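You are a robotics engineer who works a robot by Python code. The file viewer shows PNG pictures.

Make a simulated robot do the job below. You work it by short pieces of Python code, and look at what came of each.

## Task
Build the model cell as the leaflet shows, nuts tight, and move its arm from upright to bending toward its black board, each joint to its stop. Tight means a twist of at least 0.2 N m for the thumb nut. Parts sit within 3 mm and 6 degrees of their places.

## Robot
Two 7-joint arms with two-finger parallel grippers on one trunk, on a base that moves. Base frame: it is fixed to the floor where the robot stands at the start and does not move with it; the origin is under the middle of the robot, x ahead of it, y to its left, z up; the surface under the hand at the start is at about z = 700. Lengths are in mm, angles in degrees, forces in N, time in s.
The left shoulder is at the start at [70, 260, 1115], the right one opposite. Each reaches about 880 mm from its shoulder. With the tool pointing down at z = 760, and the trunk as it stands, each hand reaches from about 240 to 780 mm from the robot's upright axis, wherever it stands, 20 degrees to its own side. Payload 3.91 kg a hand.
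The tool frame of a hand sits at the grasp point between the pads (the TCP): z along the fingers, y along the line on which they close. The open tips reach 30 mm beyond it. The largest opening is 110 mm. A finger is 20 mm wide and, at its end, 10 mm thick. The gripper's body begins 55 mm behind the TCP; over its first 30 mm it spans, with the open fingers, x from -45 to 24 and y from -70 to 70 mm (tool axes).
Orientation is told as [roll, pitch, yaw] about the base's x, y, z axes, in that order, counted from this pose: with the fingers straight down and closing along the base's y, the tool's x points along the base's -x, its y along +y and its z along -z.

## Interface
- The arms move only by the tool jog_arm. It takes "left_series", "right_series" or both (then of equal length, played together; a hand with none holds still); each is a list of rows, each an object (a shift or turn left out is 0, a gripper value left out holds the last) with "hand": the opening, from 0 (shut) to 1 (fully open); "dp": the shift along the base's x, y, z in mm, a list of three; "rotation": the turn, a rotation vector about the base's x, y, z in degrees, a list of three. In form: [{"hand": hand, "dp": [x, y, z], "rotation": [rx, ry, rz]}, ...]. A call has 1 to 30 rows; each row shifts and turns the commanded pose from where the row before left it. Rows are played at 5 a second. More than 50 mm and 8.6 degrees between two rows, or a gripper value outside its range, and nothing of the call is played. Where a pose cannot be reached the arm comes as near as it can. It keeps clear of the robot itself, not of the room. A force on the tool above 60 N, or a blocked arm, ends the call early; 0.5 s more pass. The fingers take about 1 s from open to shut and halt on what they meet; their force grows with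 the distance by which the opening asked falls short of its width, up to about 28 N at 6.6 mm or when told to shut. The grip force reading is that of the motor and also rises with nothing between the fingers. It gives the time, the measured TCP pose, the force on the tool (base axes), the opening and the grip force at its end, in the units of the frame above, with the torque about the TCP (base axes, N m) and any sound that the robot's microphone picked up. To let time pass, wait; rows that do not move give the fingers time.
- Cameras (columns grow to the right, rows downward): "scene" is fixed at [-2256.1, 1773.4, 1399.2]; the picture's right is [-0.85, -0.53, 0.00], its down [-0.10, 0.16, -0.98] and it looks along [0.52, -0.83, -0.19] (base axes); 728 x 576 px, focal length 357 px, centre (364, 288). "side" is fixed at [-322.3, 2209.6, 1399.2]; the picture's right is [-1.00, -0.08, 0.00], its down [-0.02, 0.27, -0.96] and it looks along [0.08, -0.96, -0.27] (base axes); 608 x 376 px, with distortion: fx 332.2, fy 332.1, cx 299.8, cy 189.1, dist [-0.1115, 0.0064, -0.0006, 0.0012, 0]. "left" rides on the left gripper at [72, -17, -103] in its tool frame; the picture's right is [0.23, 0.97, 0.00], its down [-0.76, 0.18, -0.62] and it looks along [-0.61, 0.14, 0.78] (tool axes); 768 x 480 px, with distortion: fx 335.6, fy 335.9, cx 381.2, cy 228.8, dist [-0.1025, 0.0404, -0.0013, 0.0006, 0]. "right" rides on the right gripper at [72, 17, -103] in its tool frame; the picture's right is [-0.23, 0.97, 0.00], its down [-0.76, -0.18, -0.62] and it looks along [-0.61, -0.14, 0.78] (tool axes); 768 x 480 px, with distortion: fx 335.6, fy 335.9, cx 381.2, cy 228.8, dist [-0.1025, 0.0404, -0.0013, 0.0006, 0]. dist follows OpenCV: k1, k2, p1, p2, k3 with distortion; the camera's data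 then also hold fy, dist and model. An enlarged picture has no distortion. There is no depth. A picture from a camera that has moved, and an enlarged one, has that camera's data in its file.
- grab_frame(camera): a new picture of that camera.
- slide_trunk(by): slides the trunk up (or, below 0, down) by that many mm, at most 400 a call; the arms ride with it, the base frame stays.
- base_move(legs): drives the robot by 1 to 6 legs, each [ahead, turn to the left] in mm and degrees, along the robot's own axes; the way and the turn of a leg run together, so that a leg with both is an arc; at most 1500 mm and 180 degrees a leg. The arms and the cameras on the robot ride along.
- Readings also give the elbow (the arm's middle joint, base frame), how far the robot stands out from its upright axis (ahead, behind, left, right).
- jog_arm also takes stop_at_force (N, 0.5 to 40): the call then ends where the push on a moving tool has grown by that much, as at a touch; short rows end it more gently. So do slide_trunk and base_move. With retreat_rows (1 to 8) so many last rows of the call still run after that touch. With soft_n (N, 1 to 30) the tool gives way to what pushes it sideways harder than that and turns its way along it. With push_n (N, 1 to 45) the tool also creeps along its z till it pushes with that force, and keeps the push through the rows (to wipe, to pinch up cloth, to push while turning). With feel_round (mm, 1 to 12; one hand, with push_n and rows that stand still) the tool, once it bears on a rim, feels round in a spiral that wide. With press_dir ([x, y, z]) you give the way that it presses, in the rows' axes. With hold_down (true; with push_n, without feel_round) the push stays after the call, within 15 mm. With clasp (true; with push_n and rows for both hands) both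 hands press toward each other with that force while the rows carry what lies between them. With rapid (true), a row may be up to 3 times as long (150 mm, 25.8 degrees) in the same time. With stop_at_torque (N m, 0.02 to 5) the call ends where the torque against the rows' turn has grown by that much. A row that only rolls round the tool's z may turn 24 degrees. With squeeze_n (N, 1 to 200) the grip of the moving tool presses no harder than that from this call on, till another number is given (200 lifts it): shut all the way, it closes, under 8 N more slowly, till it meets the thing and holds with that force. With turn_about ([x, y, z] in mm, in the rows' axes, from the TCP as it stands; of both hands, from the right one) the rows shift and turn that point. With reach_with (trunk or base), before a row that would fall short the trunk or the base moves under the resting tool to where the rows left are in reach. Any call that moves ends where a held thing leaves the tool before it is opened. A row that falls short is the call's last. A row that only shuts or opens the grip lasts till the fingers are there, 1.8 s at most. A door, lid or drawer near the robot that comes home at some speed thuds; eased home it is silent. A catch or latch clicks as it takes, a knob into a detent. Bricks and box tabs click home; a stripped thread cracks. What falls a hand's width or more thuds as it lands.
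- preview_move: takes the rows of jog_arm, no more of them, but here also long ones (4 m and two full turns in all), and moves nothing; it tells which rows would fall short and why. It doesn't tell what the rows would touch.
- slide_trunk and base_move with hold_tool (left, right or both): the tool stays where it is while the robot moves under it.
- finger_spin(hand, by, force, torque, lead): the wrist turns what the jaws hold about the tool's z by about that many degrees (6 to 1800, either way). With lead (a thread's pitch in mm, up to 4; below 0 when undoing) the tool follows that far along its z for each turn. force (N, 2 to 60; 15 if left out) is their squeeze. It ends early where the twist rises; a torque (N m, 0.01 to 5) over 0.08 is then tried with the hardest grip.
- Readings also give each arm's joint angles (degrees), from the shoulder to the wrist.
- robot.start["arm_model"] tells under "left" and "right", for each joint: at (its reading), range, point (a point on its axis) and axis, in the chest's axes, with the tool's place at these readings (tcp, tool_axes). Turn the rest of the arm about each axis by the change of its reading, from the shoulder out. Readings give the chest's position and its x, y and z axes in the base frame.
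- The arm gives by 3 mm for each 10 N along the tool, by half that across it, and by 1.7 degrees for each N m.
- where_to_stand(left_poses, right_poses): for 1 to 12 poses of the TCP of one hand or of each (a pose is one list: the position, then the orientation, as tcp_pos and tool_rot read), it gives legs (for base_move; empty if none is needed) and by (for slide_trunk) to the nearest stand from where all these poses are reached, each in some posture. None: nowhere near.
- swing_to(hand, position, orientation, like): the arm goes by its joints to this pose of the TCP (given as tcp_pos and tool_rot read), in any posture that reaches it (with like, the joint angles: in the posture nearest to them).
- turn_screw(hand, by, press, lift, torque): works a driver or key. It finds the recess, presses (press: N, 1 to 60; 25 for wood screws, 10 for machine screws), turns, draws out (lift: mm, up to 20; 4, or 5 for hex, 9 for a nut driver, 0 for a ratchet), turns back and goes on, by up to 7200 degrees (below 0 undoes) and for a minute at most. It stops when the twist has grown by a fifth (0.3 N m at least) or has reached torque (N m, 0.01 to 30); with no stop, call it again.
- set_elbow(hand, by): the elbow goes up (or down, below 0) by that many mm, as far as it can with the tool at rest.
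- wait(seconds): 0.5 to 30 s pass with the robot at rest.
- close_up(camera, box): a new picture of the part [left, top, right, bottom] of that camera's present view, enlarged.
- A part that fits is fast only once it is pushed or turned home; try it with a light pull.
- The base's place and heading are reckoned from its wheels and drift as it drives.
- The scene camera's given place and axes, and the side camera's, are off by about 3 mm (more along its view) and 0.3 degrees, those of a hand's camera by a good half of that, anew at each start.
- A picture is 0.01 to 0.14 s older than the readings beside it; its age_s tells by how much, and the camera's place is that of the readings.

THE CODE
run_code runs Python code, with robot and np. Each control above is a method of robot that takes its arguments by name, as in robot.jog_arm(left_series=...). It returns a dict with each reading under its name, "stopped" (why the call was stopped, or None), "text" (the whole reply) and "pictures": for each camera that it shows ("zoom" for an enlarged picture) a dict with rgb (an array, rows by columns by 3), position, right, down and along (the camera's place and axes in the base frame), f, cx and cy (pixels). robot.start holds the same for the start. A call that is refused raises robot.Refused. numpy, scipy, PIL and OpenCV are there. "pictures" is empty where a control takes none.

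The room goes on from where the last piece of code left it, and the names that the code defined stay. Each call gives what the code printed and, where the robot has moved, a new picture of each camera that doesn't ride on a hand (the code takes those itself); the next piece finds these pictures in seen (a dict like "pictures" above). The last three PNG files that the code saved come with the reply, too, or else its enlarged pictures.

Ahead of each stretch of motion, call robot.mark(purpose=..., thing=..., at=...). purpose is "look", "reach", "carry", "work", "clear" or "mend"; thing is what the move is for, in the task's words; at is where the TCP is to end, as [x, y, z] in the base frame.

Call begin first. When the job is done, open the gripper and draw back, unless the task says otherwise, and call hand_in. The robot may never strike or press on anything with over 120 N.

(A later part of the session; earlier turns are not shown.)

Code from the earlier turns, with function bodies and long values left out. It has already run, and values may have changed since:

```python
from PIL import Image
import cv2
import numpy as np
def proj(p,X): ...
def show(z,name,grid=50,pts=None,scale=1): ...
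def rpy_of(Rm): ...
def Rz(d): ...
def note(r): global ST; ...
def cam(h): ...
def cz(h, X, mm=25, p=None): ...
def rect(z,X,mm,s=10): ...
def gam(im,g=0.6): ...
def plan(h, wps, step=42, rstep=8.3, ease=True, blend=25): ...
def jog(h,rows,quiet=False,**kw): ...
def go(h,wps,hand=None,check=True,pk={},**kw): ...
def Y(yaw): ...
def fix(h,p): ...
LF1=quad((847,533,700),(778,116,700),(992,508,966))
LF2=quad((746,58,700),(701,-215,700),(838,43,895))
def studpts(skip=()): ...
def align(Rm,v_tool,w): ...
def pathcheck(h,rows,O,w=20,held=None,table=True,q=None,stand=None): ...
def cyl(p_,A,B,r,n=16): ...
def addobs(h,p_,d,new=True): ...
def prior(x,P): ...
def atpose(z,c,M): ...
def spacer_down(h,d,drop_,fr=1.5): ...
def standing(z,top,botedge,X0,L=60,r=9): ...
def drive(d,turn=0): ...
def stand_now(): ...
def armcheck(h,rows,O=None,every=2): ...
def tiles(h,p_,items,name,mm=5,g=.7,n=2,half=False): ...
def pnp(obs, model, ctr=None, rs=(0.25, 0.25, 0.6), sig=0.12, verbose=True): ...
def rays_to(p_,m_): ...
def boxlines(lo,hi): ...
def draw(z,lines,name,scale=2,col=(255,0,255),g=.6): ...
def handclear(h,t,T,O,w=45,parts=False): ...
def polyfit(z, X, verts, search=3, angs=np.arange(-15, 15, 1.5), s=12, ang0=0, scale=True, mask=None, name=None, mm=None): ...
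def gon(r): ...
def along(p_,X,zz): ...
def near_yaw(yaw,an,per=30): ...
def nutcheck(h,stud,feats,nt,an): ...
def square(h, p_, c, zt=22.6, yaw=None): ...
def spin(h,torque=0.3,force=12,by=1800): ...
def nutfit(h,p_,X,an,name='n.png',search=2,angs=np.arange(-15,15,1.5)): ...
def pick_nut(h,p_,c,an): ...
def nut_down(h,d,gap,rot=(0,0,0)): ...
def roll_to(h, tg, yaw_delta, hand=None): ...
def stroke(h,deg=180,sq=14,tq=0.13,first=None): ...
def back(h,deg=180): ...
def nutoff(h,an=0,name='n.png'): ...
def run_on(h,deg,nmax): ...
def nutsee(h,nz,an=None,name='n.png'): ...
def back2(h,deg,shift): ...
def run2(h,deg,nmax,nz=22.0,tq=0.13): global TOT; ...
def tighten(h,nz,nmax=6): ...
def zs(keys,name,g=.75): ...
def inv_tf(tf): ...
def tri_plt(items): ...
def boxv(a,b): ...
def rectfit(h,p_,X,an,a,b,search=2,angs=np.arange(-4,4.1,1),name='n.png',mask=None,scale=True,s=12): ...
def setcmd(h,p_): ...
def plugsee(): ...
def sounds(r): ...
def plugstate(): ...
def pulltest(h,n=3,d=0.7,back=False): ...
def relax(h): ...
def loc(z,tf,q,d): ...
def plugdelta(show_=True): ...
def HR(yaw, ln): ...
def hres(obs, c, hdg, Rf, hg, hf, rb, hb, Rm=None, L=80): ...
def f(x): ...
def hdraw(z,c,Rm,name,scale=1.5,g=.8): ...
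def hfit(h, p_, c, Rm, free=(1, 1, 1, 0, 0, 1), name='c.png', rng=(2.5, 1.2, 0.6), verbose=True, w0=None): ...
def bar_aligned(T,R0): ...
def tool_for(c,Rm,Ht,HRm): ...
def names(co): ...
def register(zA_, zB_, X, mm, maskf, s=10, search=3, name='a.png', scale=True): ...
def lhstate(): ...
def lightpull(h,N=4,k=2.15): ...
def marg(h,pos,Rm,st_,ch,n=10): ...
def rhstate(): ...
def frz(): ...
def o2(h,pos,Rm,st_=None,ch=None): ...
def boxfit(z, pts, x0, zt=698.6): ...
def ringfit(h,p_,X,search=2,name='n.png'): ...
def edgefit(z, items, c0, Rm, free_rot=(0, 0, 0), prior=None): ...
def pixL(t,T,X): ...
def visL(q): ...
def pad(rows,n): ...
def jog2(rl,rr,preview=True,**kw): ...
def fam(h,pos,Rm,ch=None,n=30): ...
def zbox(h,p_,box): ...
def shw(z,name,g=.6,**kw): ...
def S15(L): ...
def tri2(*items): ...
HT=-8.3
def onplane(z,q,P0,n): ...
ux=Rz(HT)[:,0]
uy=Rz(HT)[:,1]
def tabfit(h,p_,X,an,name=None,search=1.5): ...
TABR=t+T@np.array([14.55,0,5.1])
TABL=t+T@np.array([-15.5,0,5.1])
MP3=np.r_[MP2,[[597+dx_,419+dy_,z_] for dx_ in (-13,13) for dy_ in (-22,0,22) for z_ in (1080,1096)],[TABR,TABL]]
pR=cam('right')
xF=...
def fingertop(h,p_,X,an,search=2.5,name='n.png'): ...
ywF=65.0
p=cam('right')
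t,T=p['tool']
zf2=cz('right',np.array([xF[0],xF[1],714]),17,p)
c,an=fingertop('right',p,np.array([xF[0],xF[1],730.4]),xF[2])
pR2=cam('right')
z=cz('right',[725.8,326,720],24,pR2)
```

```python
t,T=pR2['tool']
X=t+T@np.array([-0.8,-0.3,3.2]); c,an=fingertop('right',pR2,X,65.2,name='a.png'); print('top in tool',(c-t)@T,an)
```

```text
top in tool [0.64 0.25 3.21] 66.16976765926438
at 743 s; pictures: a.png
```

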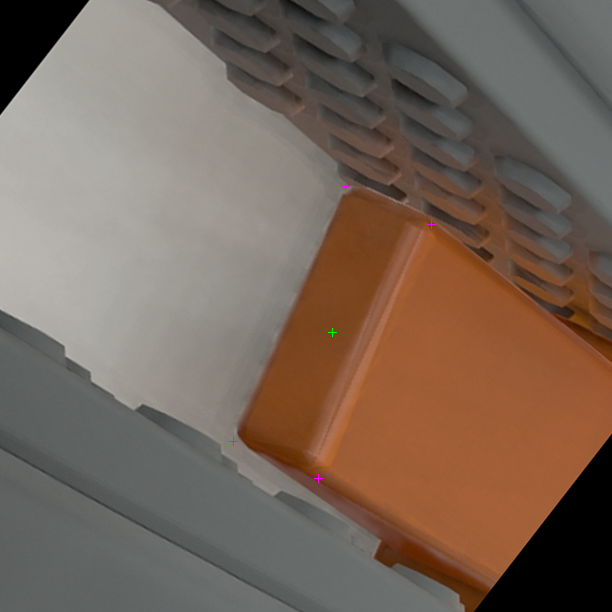

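```python
def fingerov(h,p_,x0,name='a.png',mm=20):
    t,T=p_['tool']; z=cz(h,t+T@np.array([0,0,18.]),mm,p_); im=gam(z['rgb'],.7).copy()
    x0=np.array(x0,float)
    def L(a,b,col):
        A=proj(z,t+T@(x0+a));B=proj(z,t+T@(x0+b)); cv2.line(im,tuple(np.round(np.array(A)*16).astype(int)),tuple(np.round(np.array(B)*16).astype(int)),col,1,cv2.LINE_AA,4)
    for zz,hx,hy in [(0,5.75,8),(-14,5.75,8),(-32,1.95,5.8)]:
        c=[np.array([sx*hx,sy*hy,zz]) for sx,sy in [(1,1),(1,-1),(-1,-1),(-1,1)]]
        for i in range(4 if zz<0 else 1): L(c[i],c[(i+1)%4],(0,255,255))
    Image.fromarray(im).save(name)
fingerov('right',pR2,[0.6,0.1,35.1])
fix('right',pR2)
F1=np.array([0.6,0.1,35.1])
Tt=Y(81.7)
hov=TABL+[0,0,7]-Tt@F1; print('hover',hov)
rows=plan('right',[([724,322,770],None),([722,300,850],None),([700,275,1010],Y(74)),([622,335,1160],Tt),(hov+[0,-25,18],Tt),(hov,Tt)])
print(len(rows)); print(robot.preview_move(right_series=rows[:30])['text'])
O=np.r_[MP3,LF1,LF2]
pathcheck('right',rows,O,w=16,held=(np.array([0,0,5.]),np.array([0,0,27.]),9))
armcheck('right',rows,O)
```

```text
hover [ 598.66  434.25 1146.45]
15
every row is in reach
clearance along path [40, 42, 46, 46, 45, 36, 44, 44, 46, 55, 55, 53, 31, 20, 6]
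arm clearance ['45..55', '46..51', '57..57', '74..74', '91..91', '124..124', '144..144', '129..129']
at 743 s; pictures: scene, side, a.png
```

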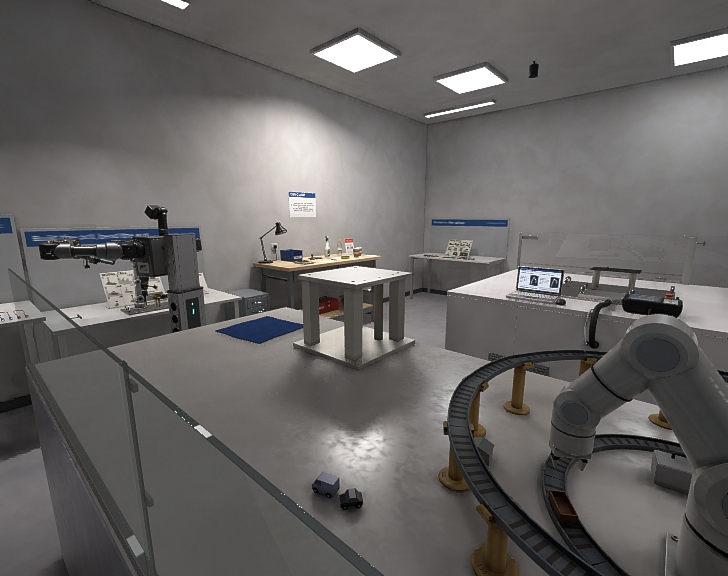

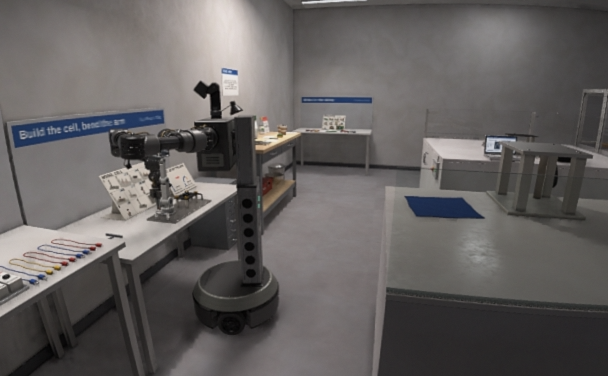

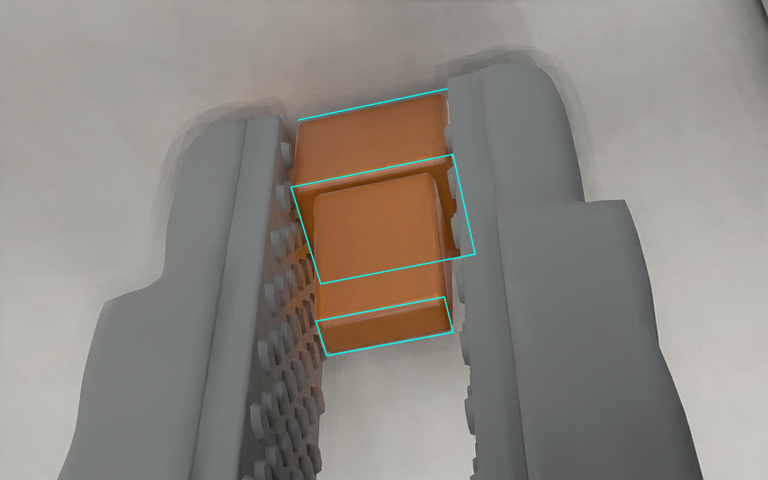

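```python
robot.mark(purpose='carry',thing='orange finger',at=[float(x) for x in TABL-[0,0,8]-Tt@F1])
hov=TABL+[0,0,8]-Tt@F1
rows=plan('right',[([724,322,770],None),([722,300,850],None),([700,275,1010],Y(74)),([622,335,1160],Tt),(hov+[-3,-20,16],Tt),(hov,Tt)],blend=18)
pathcheck('right',rows,O,w=16,held=(np.array([0,0,5.]),np.array([0,0,27.]),9))
r=jog('right',rows+[{}])
pR=cam('right'); pL=cam('left')
z=cz('right',TABL+[0,0,4],26,pR); shw(z,'a.png',pts=[TABL,TABR])
z2=cz('left',TABL+[0,0,6],26,pL); shw(z2,'b.png',pts=[TABL,TABR])
print(pR['tool'])
```

```text
clearance along path [40, 42, 46, 46, 45, 36, 45, 44, 46, 55, 55, 54, 30, 22, 7]
right pos [601.2, 434.9, 1145.9] rot [0.3, 0.1, 81.9] F [-0.8, -0.3, 0.4] T [0.02, -0.04, 0.0] w 15.7 g 28.1 q [132.6, -4.0, -93.0, 106.5, -69.4, 38.7, 131.8] elb [620.5, 186.5, 1441.4]
t 746.1 base [251.5, 342.8, 7.1] chest [249.9, 344.2, 1188.1] stopped None
["right joints allow a turn about the tool's z of: [40.0, -320.0]"]
  off cmd [ 2.54  0.65 -1.55]
(array([ 599.99,  434.14, 1144.48]), array([[-0.14, -0.99, -0.  ],
       [-0.99,  0.14, -0.  ],
       [ 0.  ,  0.  , -1.  ]]))
at 746 s; pictures: scene, side, a.png, b.png
```

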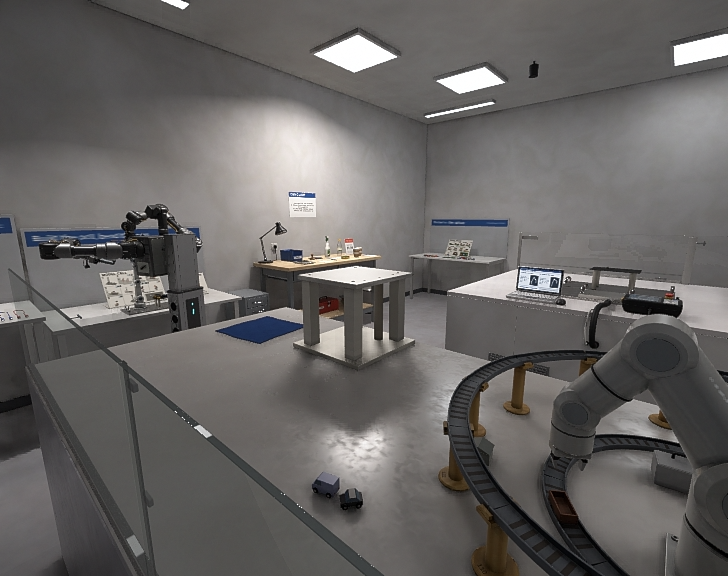

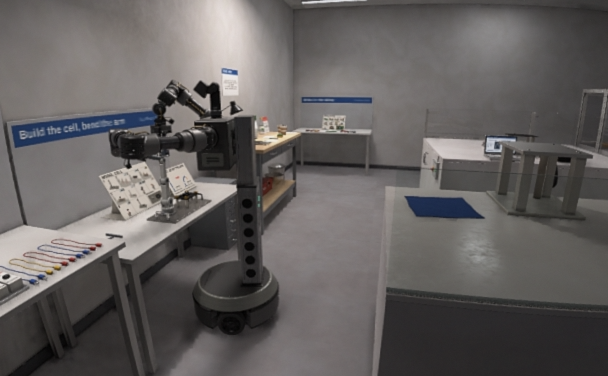

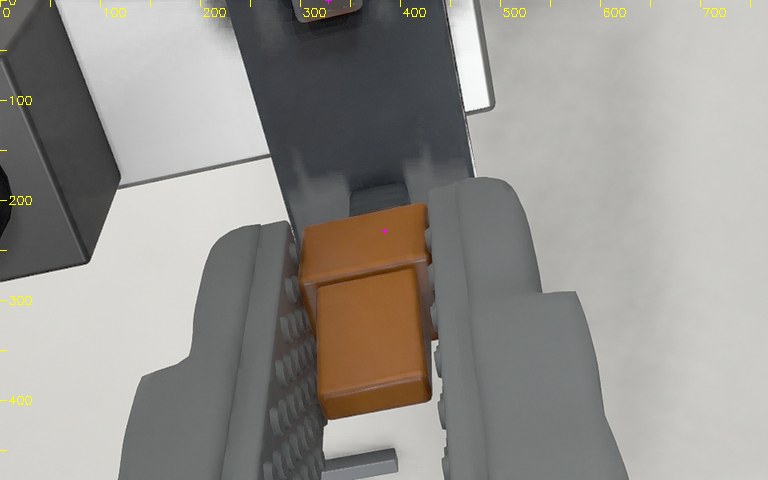

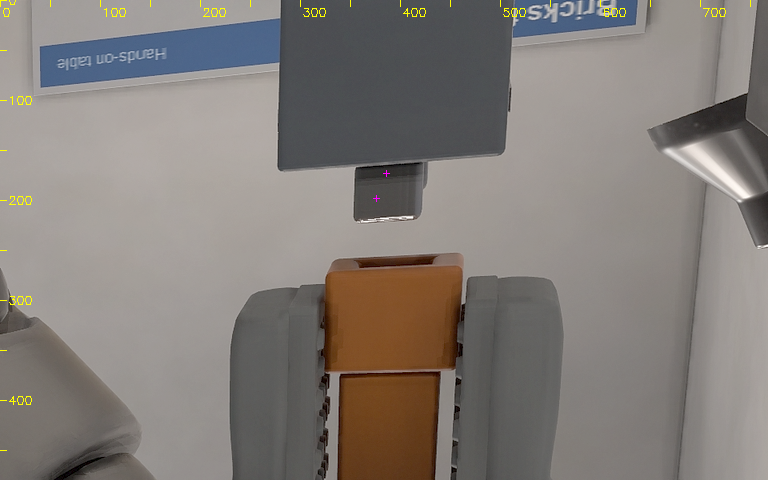

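```python
t,T=pR['tool']
c,im=tabfit('right',pR,TABR,HT+90,name='a.png',search=2.5); print('right tab',c,c-TABR)
z=cz('right',TABL+[0,-3,-4],11,pR)
im=rect(z,np.array([TABL[0],TABL[1],1096.3]),10,30); im=gam(im,.5).copy()
for sx in(-1,1):
  for sy in(-1,1):
    q=ux*sx*4.15+uy*sy*2.5; cv2.drawMarker(im,(int((10-q[1])*30),int((10-q[0])*30)),(255,0,255),cv2.MARKER_CROSS,9,1)
Image.fromarray(im).save('b.png')
fingerov('right',pR,F1,'c.png')
print('finger bottom',t+T@F1)
```

```text
right tab [ 594.28  403.52 1104.5 ] [ 0.19 -0.42  0.  ]
finger bottom [ 599.68  433.55 1109.38]
at 746 s; pictures: a.png, b.png, c.png
```

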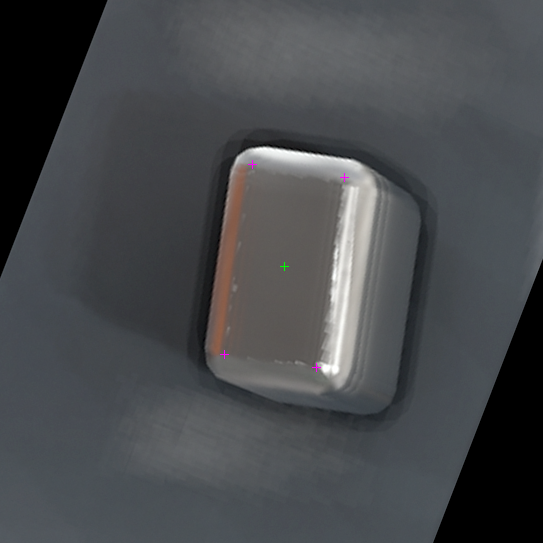

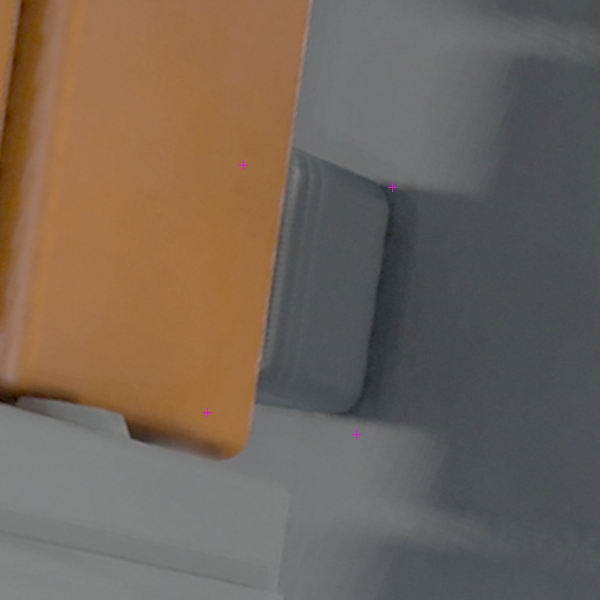

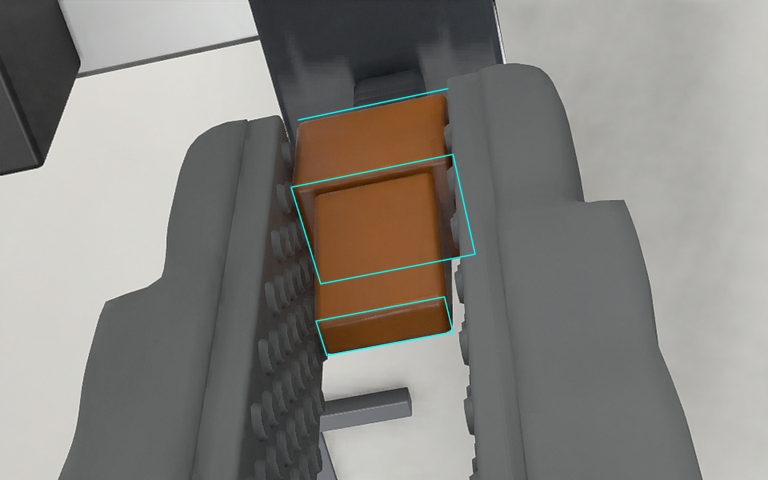

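```python
fix('right',pR)
r=jog('right',[{'dp':[-0.9,0.05,-1.5]},{'dp':[0,0,-1.0]},{}])
pR=cam('right'); pL=cam('left'); t,T=pR['tool']
c,im=tabfit('right',pR,TABR,HT+90,search=2.5); print('right tab',c,c-TABR,'finger bottom',t+T@F1,'finger-lefttab',t+T@F1-(TABL+(c-TABR)+[0.1,0.3,0]))
z2=cz('left',TABL+[0,0,4],14,pL); shw(z2,'b.png')
```

```text
right pos [598.7, 435.5, 1142.9] rot [0.3, 0.1, 82.0] F [-0.7, 0.0, 0.6] T [0.04, 0.04, -0.04] w 15.7 g 27.5 q [132.4, -4.2, -92.8, 106.9, -69.3, 38.4, 132.3] elb [619.2, 186.6, 1438.4]
t 746.8 base [251.5, 342.8, 7.1] chest [249.6, 344.7, 1188.1] stopped None
["right joints allow a turn about the tool's z of: [40.0, -320.0]"]
  off cmd [-0.39  1.31  0.92]
right tab [ 594.39  403.53 1104.5 ] [ 0.3  -0.41  0.  ] finger bottom [ 597.24  433.94 1108.79] finger-lefttab [-1.63  0.38  4.43]
at 747 s; pictures: scene, side, b.png
```

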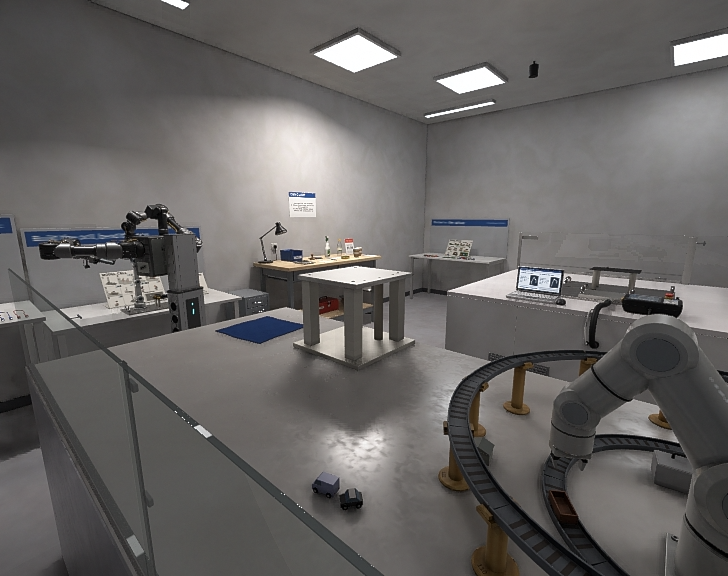

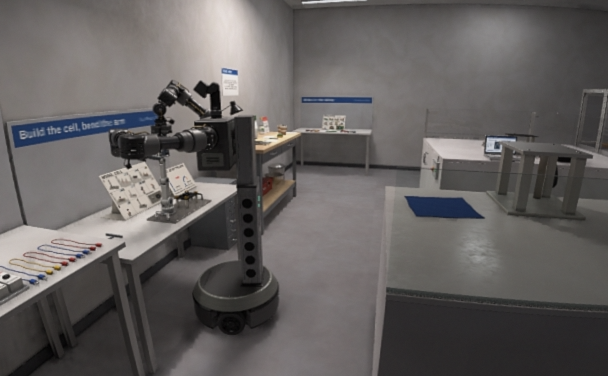

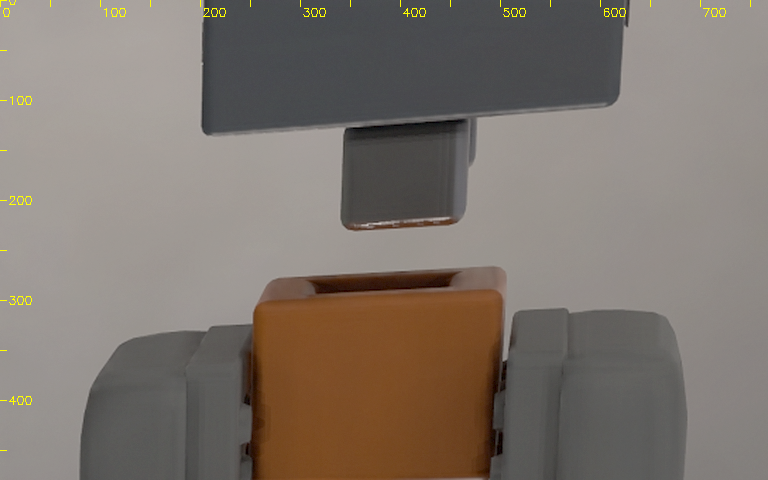

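```python
def fstat(tab,name='b.png'):
    global pR,pL
    pR=cam('right'); pL=cam('left'); t,T=pR['tool']
    print('finger bottom',t+T@F1,'minus tab',t+T@F1-tab)
    z2=cz('left',tab+[0,0,4],14,pL); shw(z2,name)
TABL2=np.array([598.8,433.6,1104.4])
r=jog('right',[{'dp':[1.1,-0.2,-1.5]},{'dp':[0,0,-1.0]},{}])
fstat(TABL2)
```

```text
right pos [599.2, 435.8, 1142.4] rot [0.3, 0.1, 82.0] F [0.7, -0.1, 0.6] T [0.0, 0.0, -0.01] w 15.7 g 27.5 q [132.1, -4.2, -92.9, 107.0, -69.3, 38.1, 132.4] elb [620.6, 189.3, 1436.9]
t 747.5 base [251.5, 342.8, 7.1] chest [249.7, 344.7, 1188.1] stopped None
["right joints allow a turn about the tool's z of: [40.0, -320.0]"]
  off cmd [-0.99  1.81  2.92]
finger bottom [ 599.12  433.26 1106.75] minus tab [ 0.32 -0.34  2.35]
at 748 s; pictures: scene, side, b.png
```

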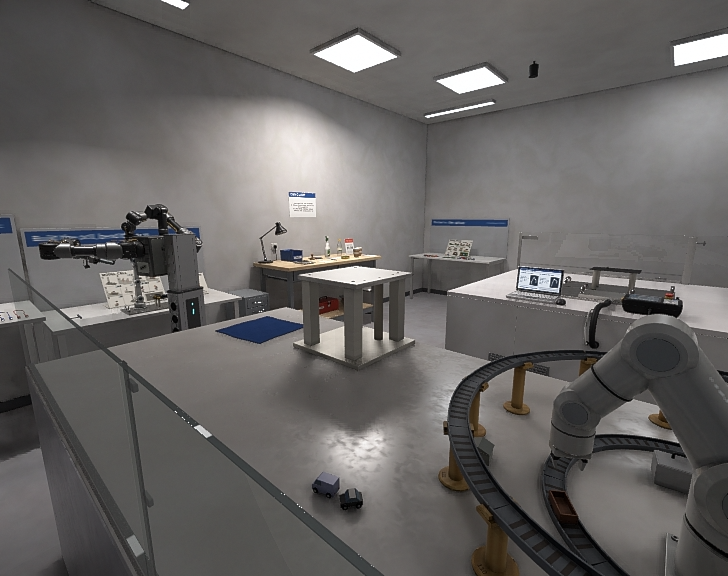

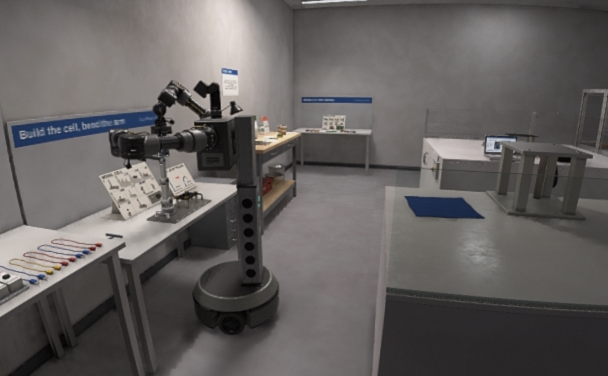

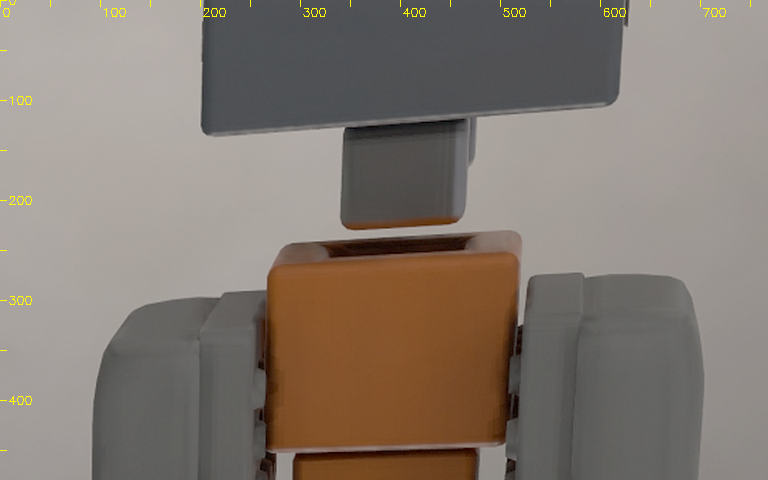

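```python
robot.mark(purpose='work',thing='orange finger',at=[599,434,1131.5])
r=jog('right',[{'dp':[0.3,0,-1.5]}]+[{'dp':[0,0,-1.5]}]*7,stop_at_force=2.5); print(sounds(r))
fstat(TABL2)
```

```text
right pos [599.8, 434.5, 1131.8] rot [0.3, 0.2, 81.9] F [-0.9, -1.9, -1.3] T [-0.06, 0.01, 0.04] w 15.7 g 28.2 q [131.6, -4.3, -94.0, 107.9, -68.0, 37.1, 133.2] elb [623.4, 187.3, 1436.1]
t 749.8 base [251.5, 342.8, 7.1] chest [249.6, 344.3, 1187.8] stopped stopped in row 8 (right hand): the force on the tool changed by as much as was asked; the commanded pose now lies on the row's line, as far along as the tool got
["right joints allow a turn about the tool's z of: [40.0, -320.0]", 'heard: snap', "stopped in row 8 (right hand): the force on the tool changed by as much as was asked; the commanded pose now lies on the row's line, as far along as the tool got"]
  off cmd [-0.69  0.51  4.32]
['heard: snap']
finger bottom [ 598.28  433.02 1096.53] minus tab [-0.52 -0.58 -7.87]
at 750 s; pictures: scene, side, b.png
```

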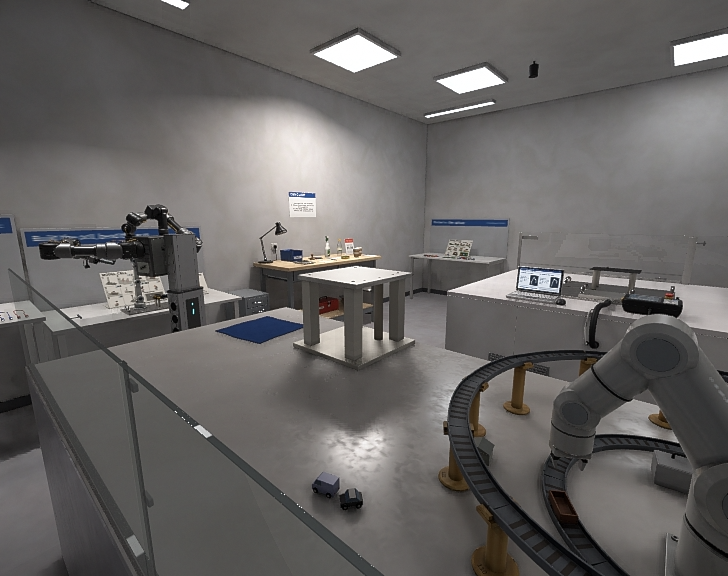

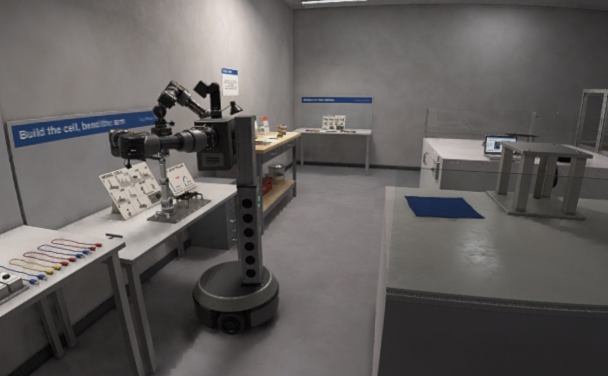

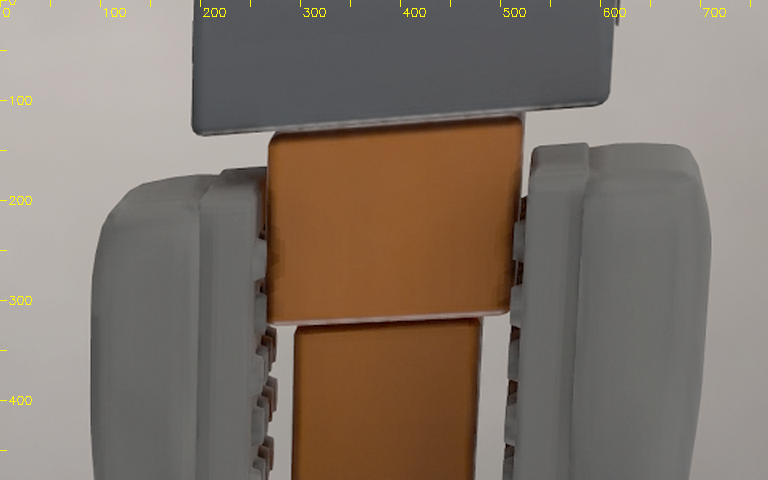

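```python
r=jog('right',[{'dp':[0,0,0.9]},{},{},{}]); print(r.get('right_mean force'),sounds(r))
fstat(TABL2)
```

```text
right pos [599.9, 435.7, 1133.8] rot [0.3, 0.1, 81.9] F [-0.3, -0.2, 0.5] T [-0.03, 0.02, -0.02] w 15.7 g 27.8 q [131.8, -4.3, -93.9, 107.7, -68.1, 37.3, 133.0] elb [624.2, 187.0, 1434.4]
t 751.0 base [251.5, 342.8, 7.1] chest [249.6, 344.4, 1187.9] stopped None
["right joints allow a turn about the tool's z of: [40.0, -320.0]", 'heard: pop']
  off cmd [0.1 1.2 1.1]
[-0.68, -0.74, -2.73] ['heard: pop']
finger bottom [ 598.77  433.65 1099.74] minus tab [-0.03  0.05 -4.66]
at 751 s; pictures: scene, side, b.png
```

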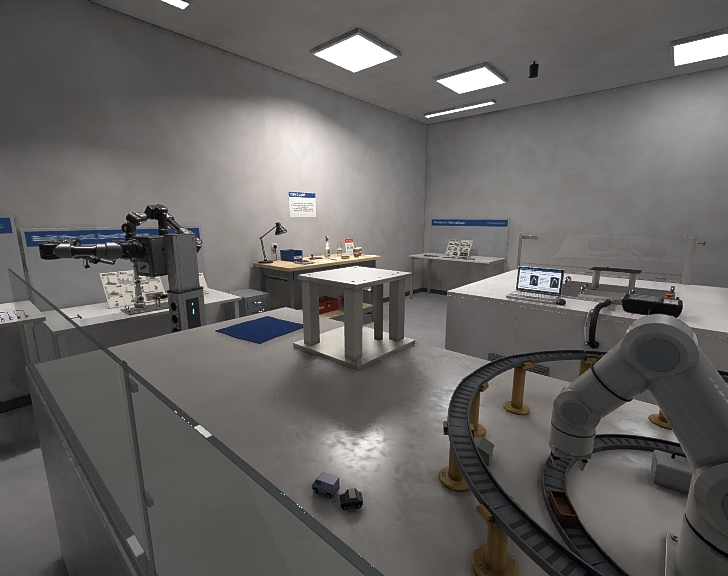

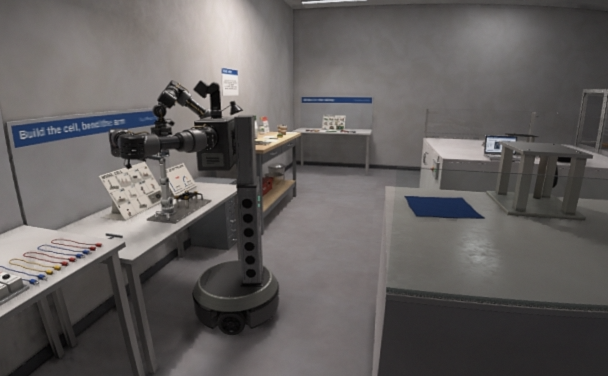

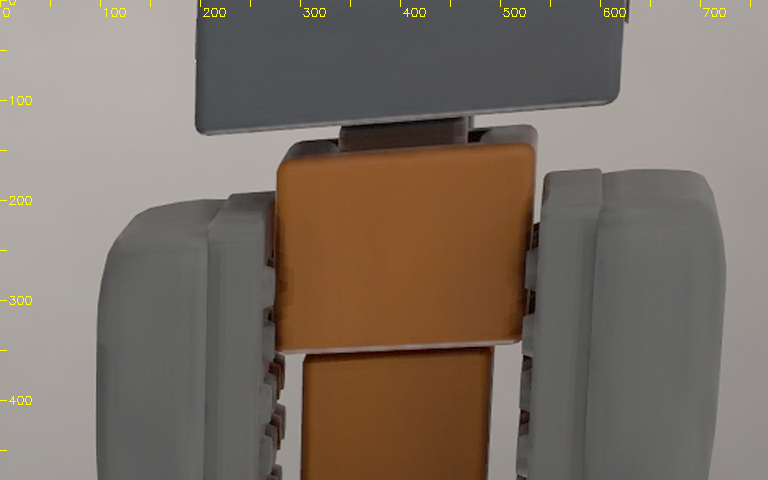

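```python
robot.mark(purpose='mend',thing='orange finger',at=[599,434,1131.5])
r=jog('right',[{'dp':[0,0,3.5]},{'dp':[0,0,3.5]},{}]); print(sounds(r))
fstat(TABL2)
```

```text
right pos [599.9, 435.4, 1140.9] rot [0.3, 0.1, 81.9] F [-0.3, -0.9, 0.2] T [-0.02, -0.05, 0.04] w 15.7 g 28.0 q [132.5, -4.1, -93.6, 107.0, -68.5, 38.3, 132.4] elb [620.3, 184.0, 1439.0]
t 751.7 base [251.5, 342.8, 7.1] chest [249.6, 344.6, 1187.9] stopped None
["right joints allow a turn about the tool's z of: [40.0, -320.0]"]
  off cmd [0.1 0.9 1.2]
[]
finger bottom [ 598.69  433.5  1105.96] minus tab [-0.11 -0.1   1.56]
at 752 s; pictures: scene, side, b.png
```

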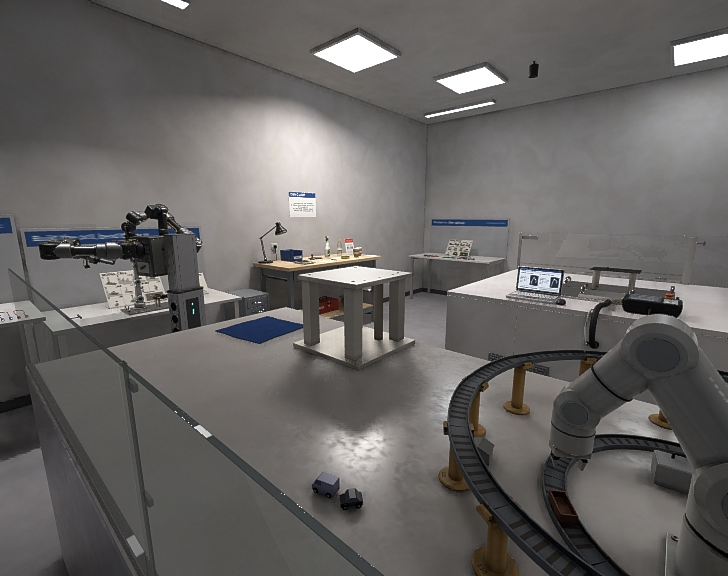

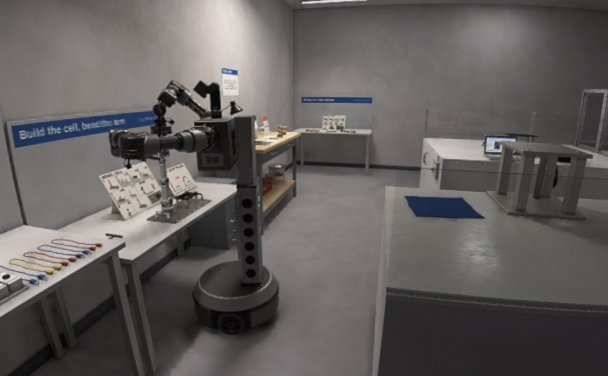

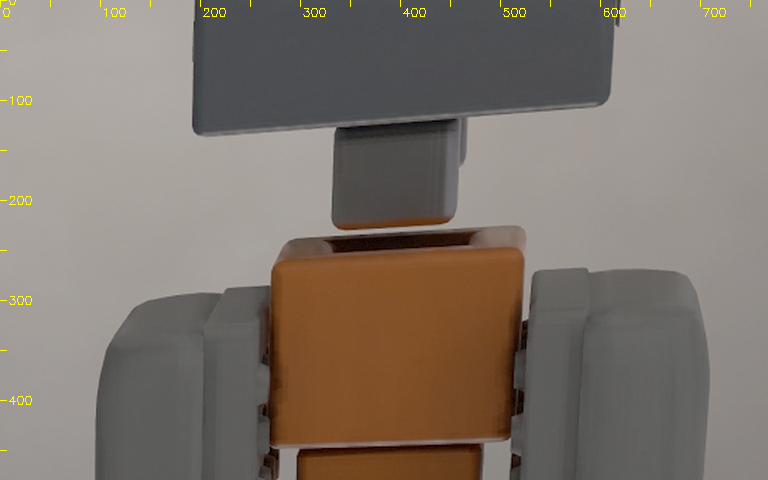

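```python
r=jog('right',[{'dp':[0,0,-1.5]}]*7+[{'dp':[0,0,-.8]}]*3,stop_at_force=4.5); print(sounds(r))
fstat(TABL2)
```

```text
right pos [601.6, 434.8, 1132.3] rot [0.3, 0.1, 81.9] F [0.4, -0.3, 1.3] T [-0.03, -0.02, 0.03] w 15.7 g 27.6 q [131.5, -4.3, -93.7, 107.9, -68.3, 36.9, 133.2] elb [623.7, 189.9, 1433.9]
t 753.9 base [251.5, 342.8, 7.1] chest [249.5, 344.4, 1187.8] stopped stopped in row 9 (right hand): the force on the tool changed by as much as was asked; the commanded pose now lies on the row's line, as far along as the tool got
["right joints allow a turn about the tool's z of: [40.0, -320.0]", 'heard: snap', "stopped in row 9 (right hand): the force on the tool changed by as much as was asked; the commanded pose now lies on the row's line, as far along as the tool got"]
  off cmd [1.8 0.3 5.5]
['heard: snap']
finger bottom [ 598.72  432.33 1098.01] minus tab [-0.08 -1.27 -6.39]
at 754 s; pictures: scene, side, b.png
```

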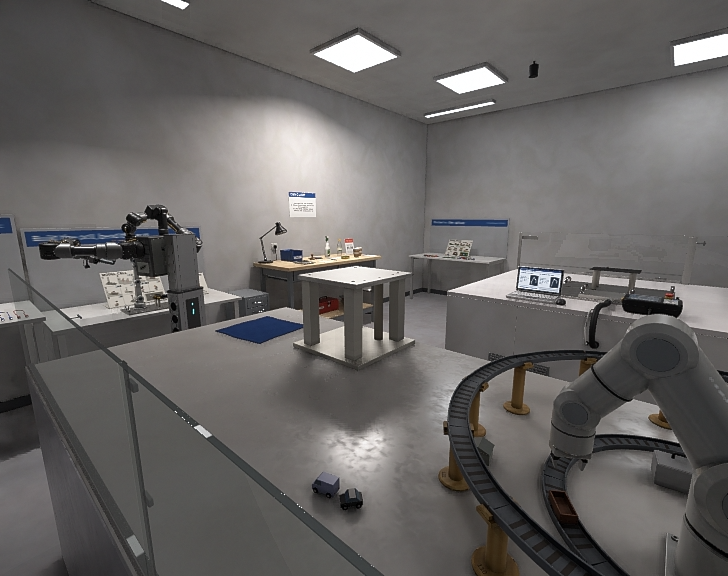

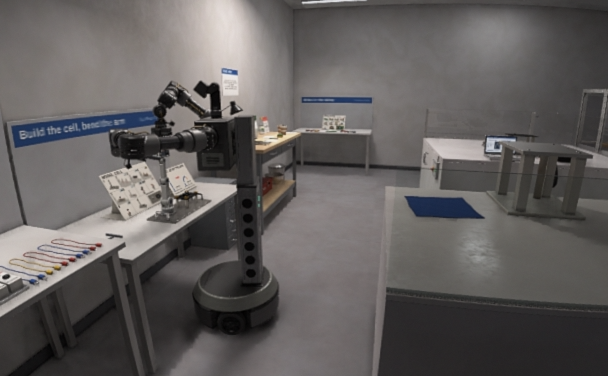

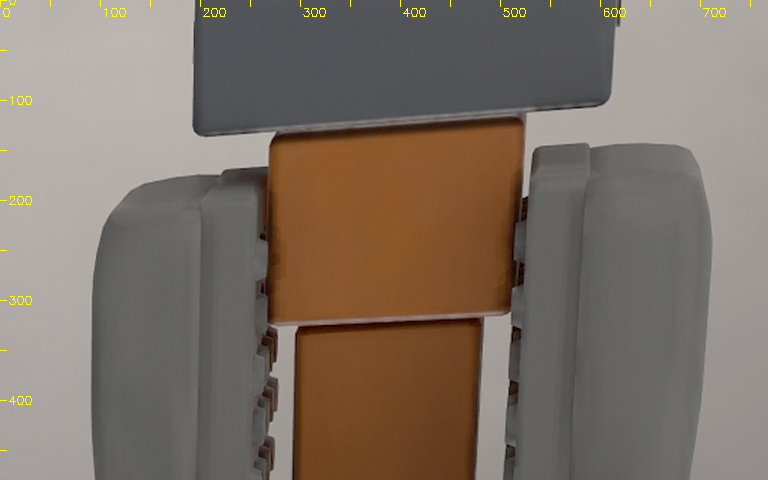

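```python
r=robot.wait(seconds=0.6); note(r); Fm=r.get('right_mean force'); print(Fm)
d=float(np.clip((Fm[2]-0.3+1.5)/2.3,0,1.3)); print(d)
r=jog('right',[{'dp':[0,0,d]},{},{},{}]); print(r.get('right_mean force'),sounds(r))
fstat(TABL2)
```

```text
[-1.05, 0.4, 0.01]
0.5260869565217392
right pos [601.6, 434.5, 1132.4] rot [0.4, 0.1, 81.9] F [-1.8, 0.2, 1.1] T [0.03, 0.04, 0.03] w 15.7 g 27.9 q [131.4, -4.1, -93.7, 108.0, -68.2, 36.9, 133.2] elb [626.8, 189.5, 1434.4]
t 755.4 base [251.5, 342.8, 7.1] chest [249.3, 344.1, 1188.6] stopped None
["right joints allow a turn about the tool's z of: [40.0, -320.0]"]
  off cmd [ 0.   -0.3  -0.43]
[-1.39, 1.23, 0.63] []
finger bottom [ 598.7   432.12 1098.06] minus tab [-0.1  -1.48 -6.34]
at 755 s; pictures: scene, side, b.png
```

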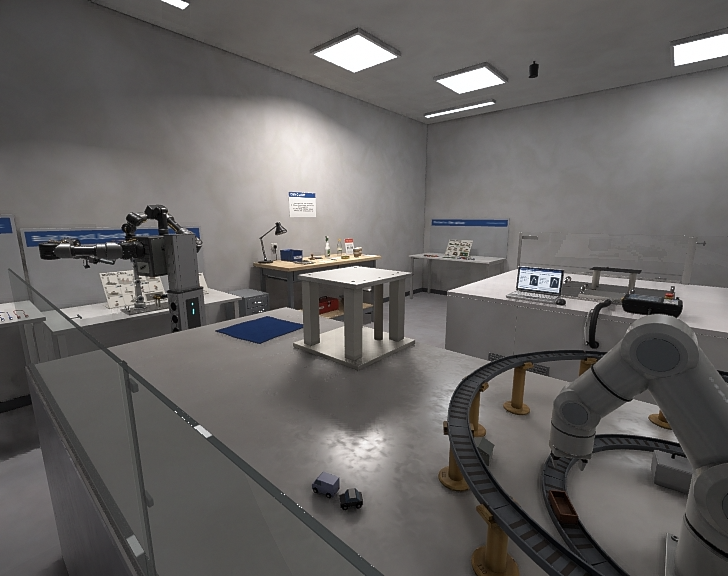

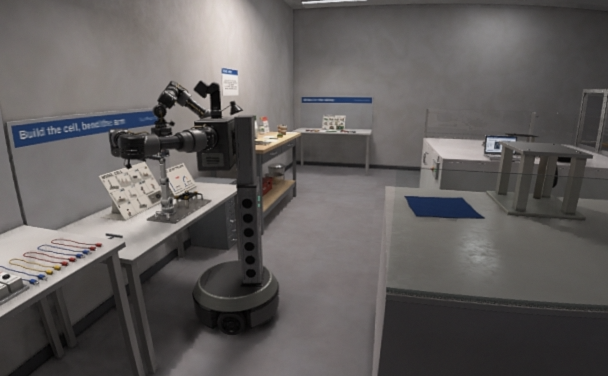

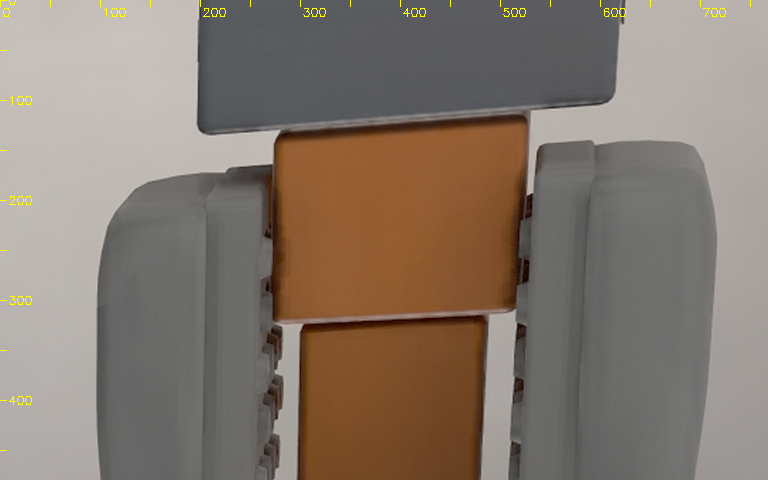

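```python
r=jog('right',[{'dp':[0,0,0.2]}]*14,stop_at_force=2.0); print(r.get('right_mean force'),sounds(r))
fstat(TABL2)
```

```text
right pos [601.6, 434.6, 1132.4] rot [0.3, 0.1, 81.9] F [-0.4, -0.1, 1.2] T [0.03, 0.01, 0.01] w 15.7 g 28.1 q [131.4, -4.2, -93.7, 108.0, -68.3, 36.9, 133.2] elb [621.6, 188.7, 1437.5]
t 756.4 base [251.5, 342.8, 7.1] chest [249.6, 343.8, 1188.6] stopped stopped in row 2 (right hand): the force on the tool changed by as much as was asked; the commanded pose now lies on the row's line, as far along as the tool got
["right joints allow a turn about the tool's z of: [40.0, -320.0]", "stopped in row 2 (right hand): the force on the tool changed by as much as was asked; the commanded pose now lies on the row's line, as far along as the tool got"]
  off cmd [ 0.   -0.2  -3.23]
None []
finger bottom [ 598.66  432.15 1098.01] minus tab [-0.14 -1.45 -6.39]
at 756 s; pictures: scene, side, b.png
```

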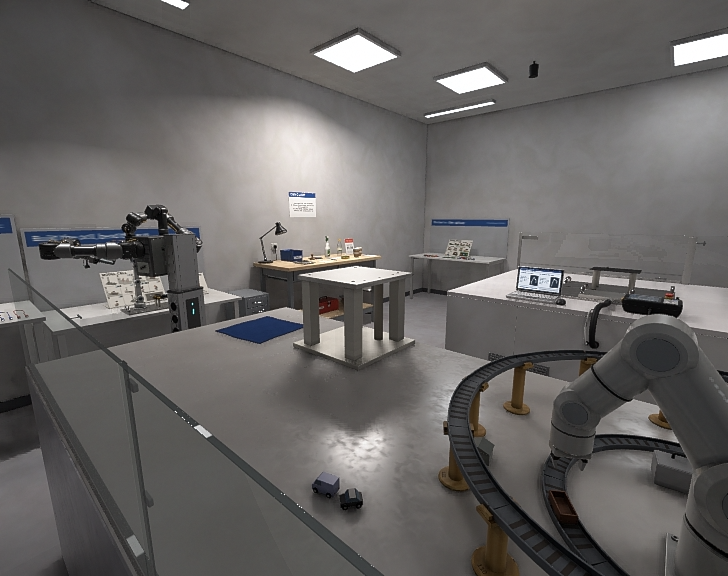

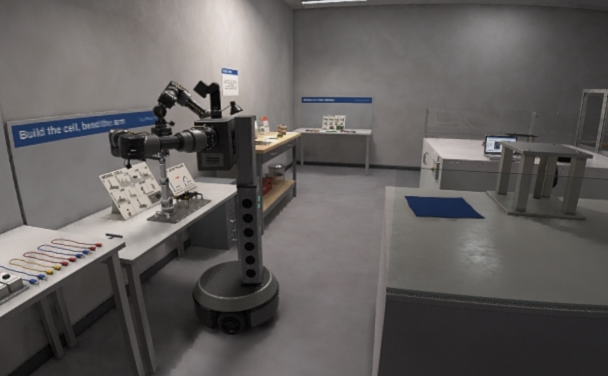

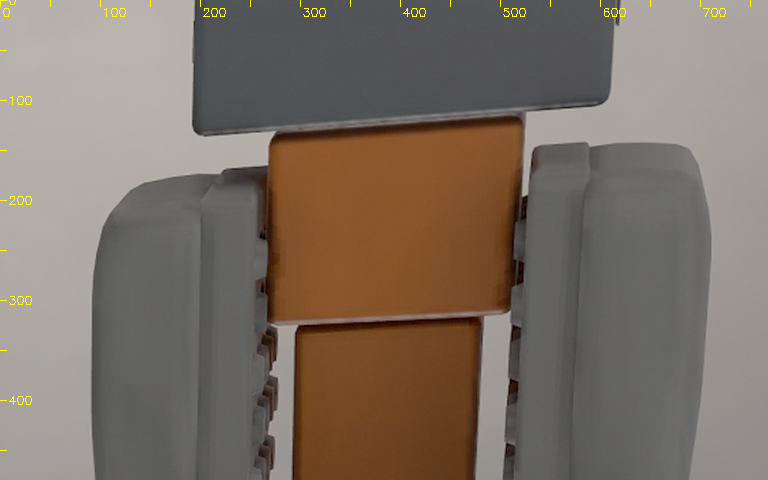

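```python
r=jog('right',[{'dp':[0,0,0.8]},{},{},{}]); print(r.get('right_mean force'),sounds(r))
fstat(TABL2)
```

```text
right pos [601.6, 434.7, 1132.4] rot [0.3, 0.1, 81.9] F [-0.5, -0.8, -2.5] T [-0.01, 0.03, 0.01] w 15.7 g 28.2 q [131.4, -4.2, -93.7, 107.9, -68.3, 37.0, 133.2] elb [624.9, 187.4, 1433.8]
t 757.3 base [251.5, 342.8, 7.1] chest [249.7, 343.8, 1188.6] stopped None
["right joints allow a turn about the tool's z of: [40.0, -320.0]"]
  off cmd [ 0.   0.1 -0.8]
[-0.58, -0.53, -2.9] []
finger bottom [ 598.7   432.22 1097.98] minus tab [-0.1  -1.38 -6.42]
at 757 s; pictures: scene, side, b.png
```

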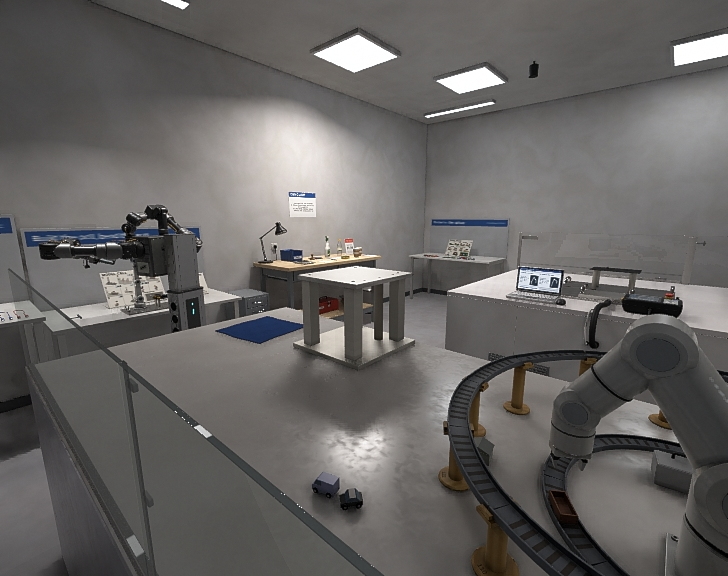

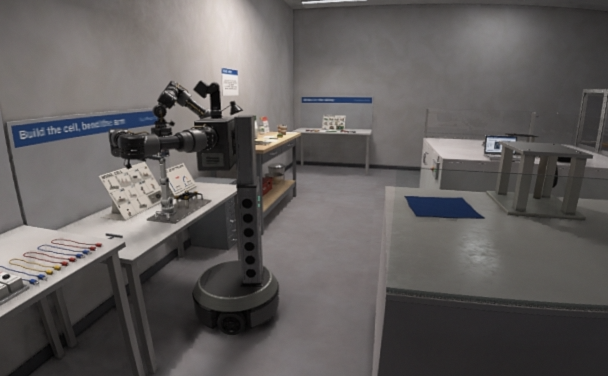

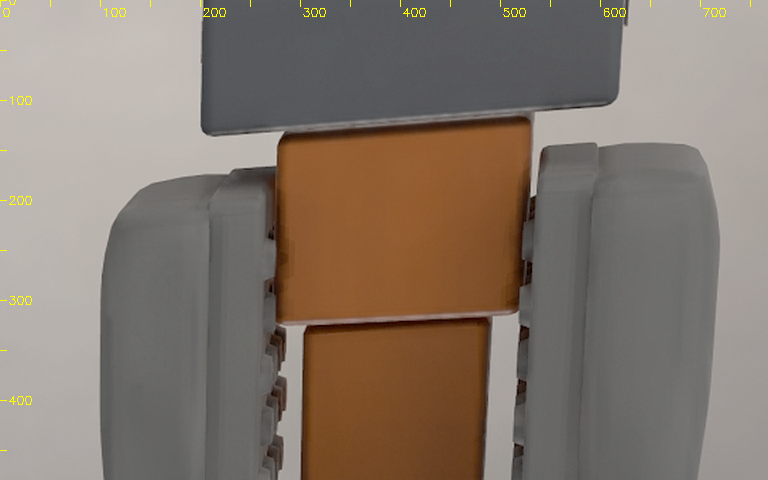

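```python
robot.mark(purpose='clear',thing='orange finger',at=[599,434,1131])
r=jog('right',[{'hand':29/110,'dp':[0,0,-1.3]},{},{}]); print(sounds(r))
pR=cam('right'); pL=cam('left')
z2=cz('left',TABL2+[0,0,8],30,pL); shw(z2,'b.png')
Image.fromarray(pR['rgb']).save('a.png')
print(LF1.shape,LF2.shape,LF1.min(0),LF1.max(0),LF2.min(0),LF2.max(0))
```

```text
right pos [599.9, 433.8, 1131.4] rot [0.3, 0.1, 81.9] F [-0.3, 0.4, -1.0] T [0.02, 0.02, 0.01] w 29.7 g 0.1 q [131.4, -4.1, -93.7, 108.1, -68.3, 36.9, 133.2] elb [623.9, 186.9, 1434.3]
t 758.7 base [251.5, 342.8, 7.1] chest [249.7, 343.9, 1188.6] stopped None
["right joints allow a turn about the tool's z of: [40.0, -320.0]"]
  off cmd [-1.7 -0.8 -0.5]
[]
(736, 3) (357, 3) [778.  91. 700.] [992. 533. 966.] [ 701. -230.  700.] [838.  58. 895.]
at 759 s; pictures: scene, side, b.png, a.png
```

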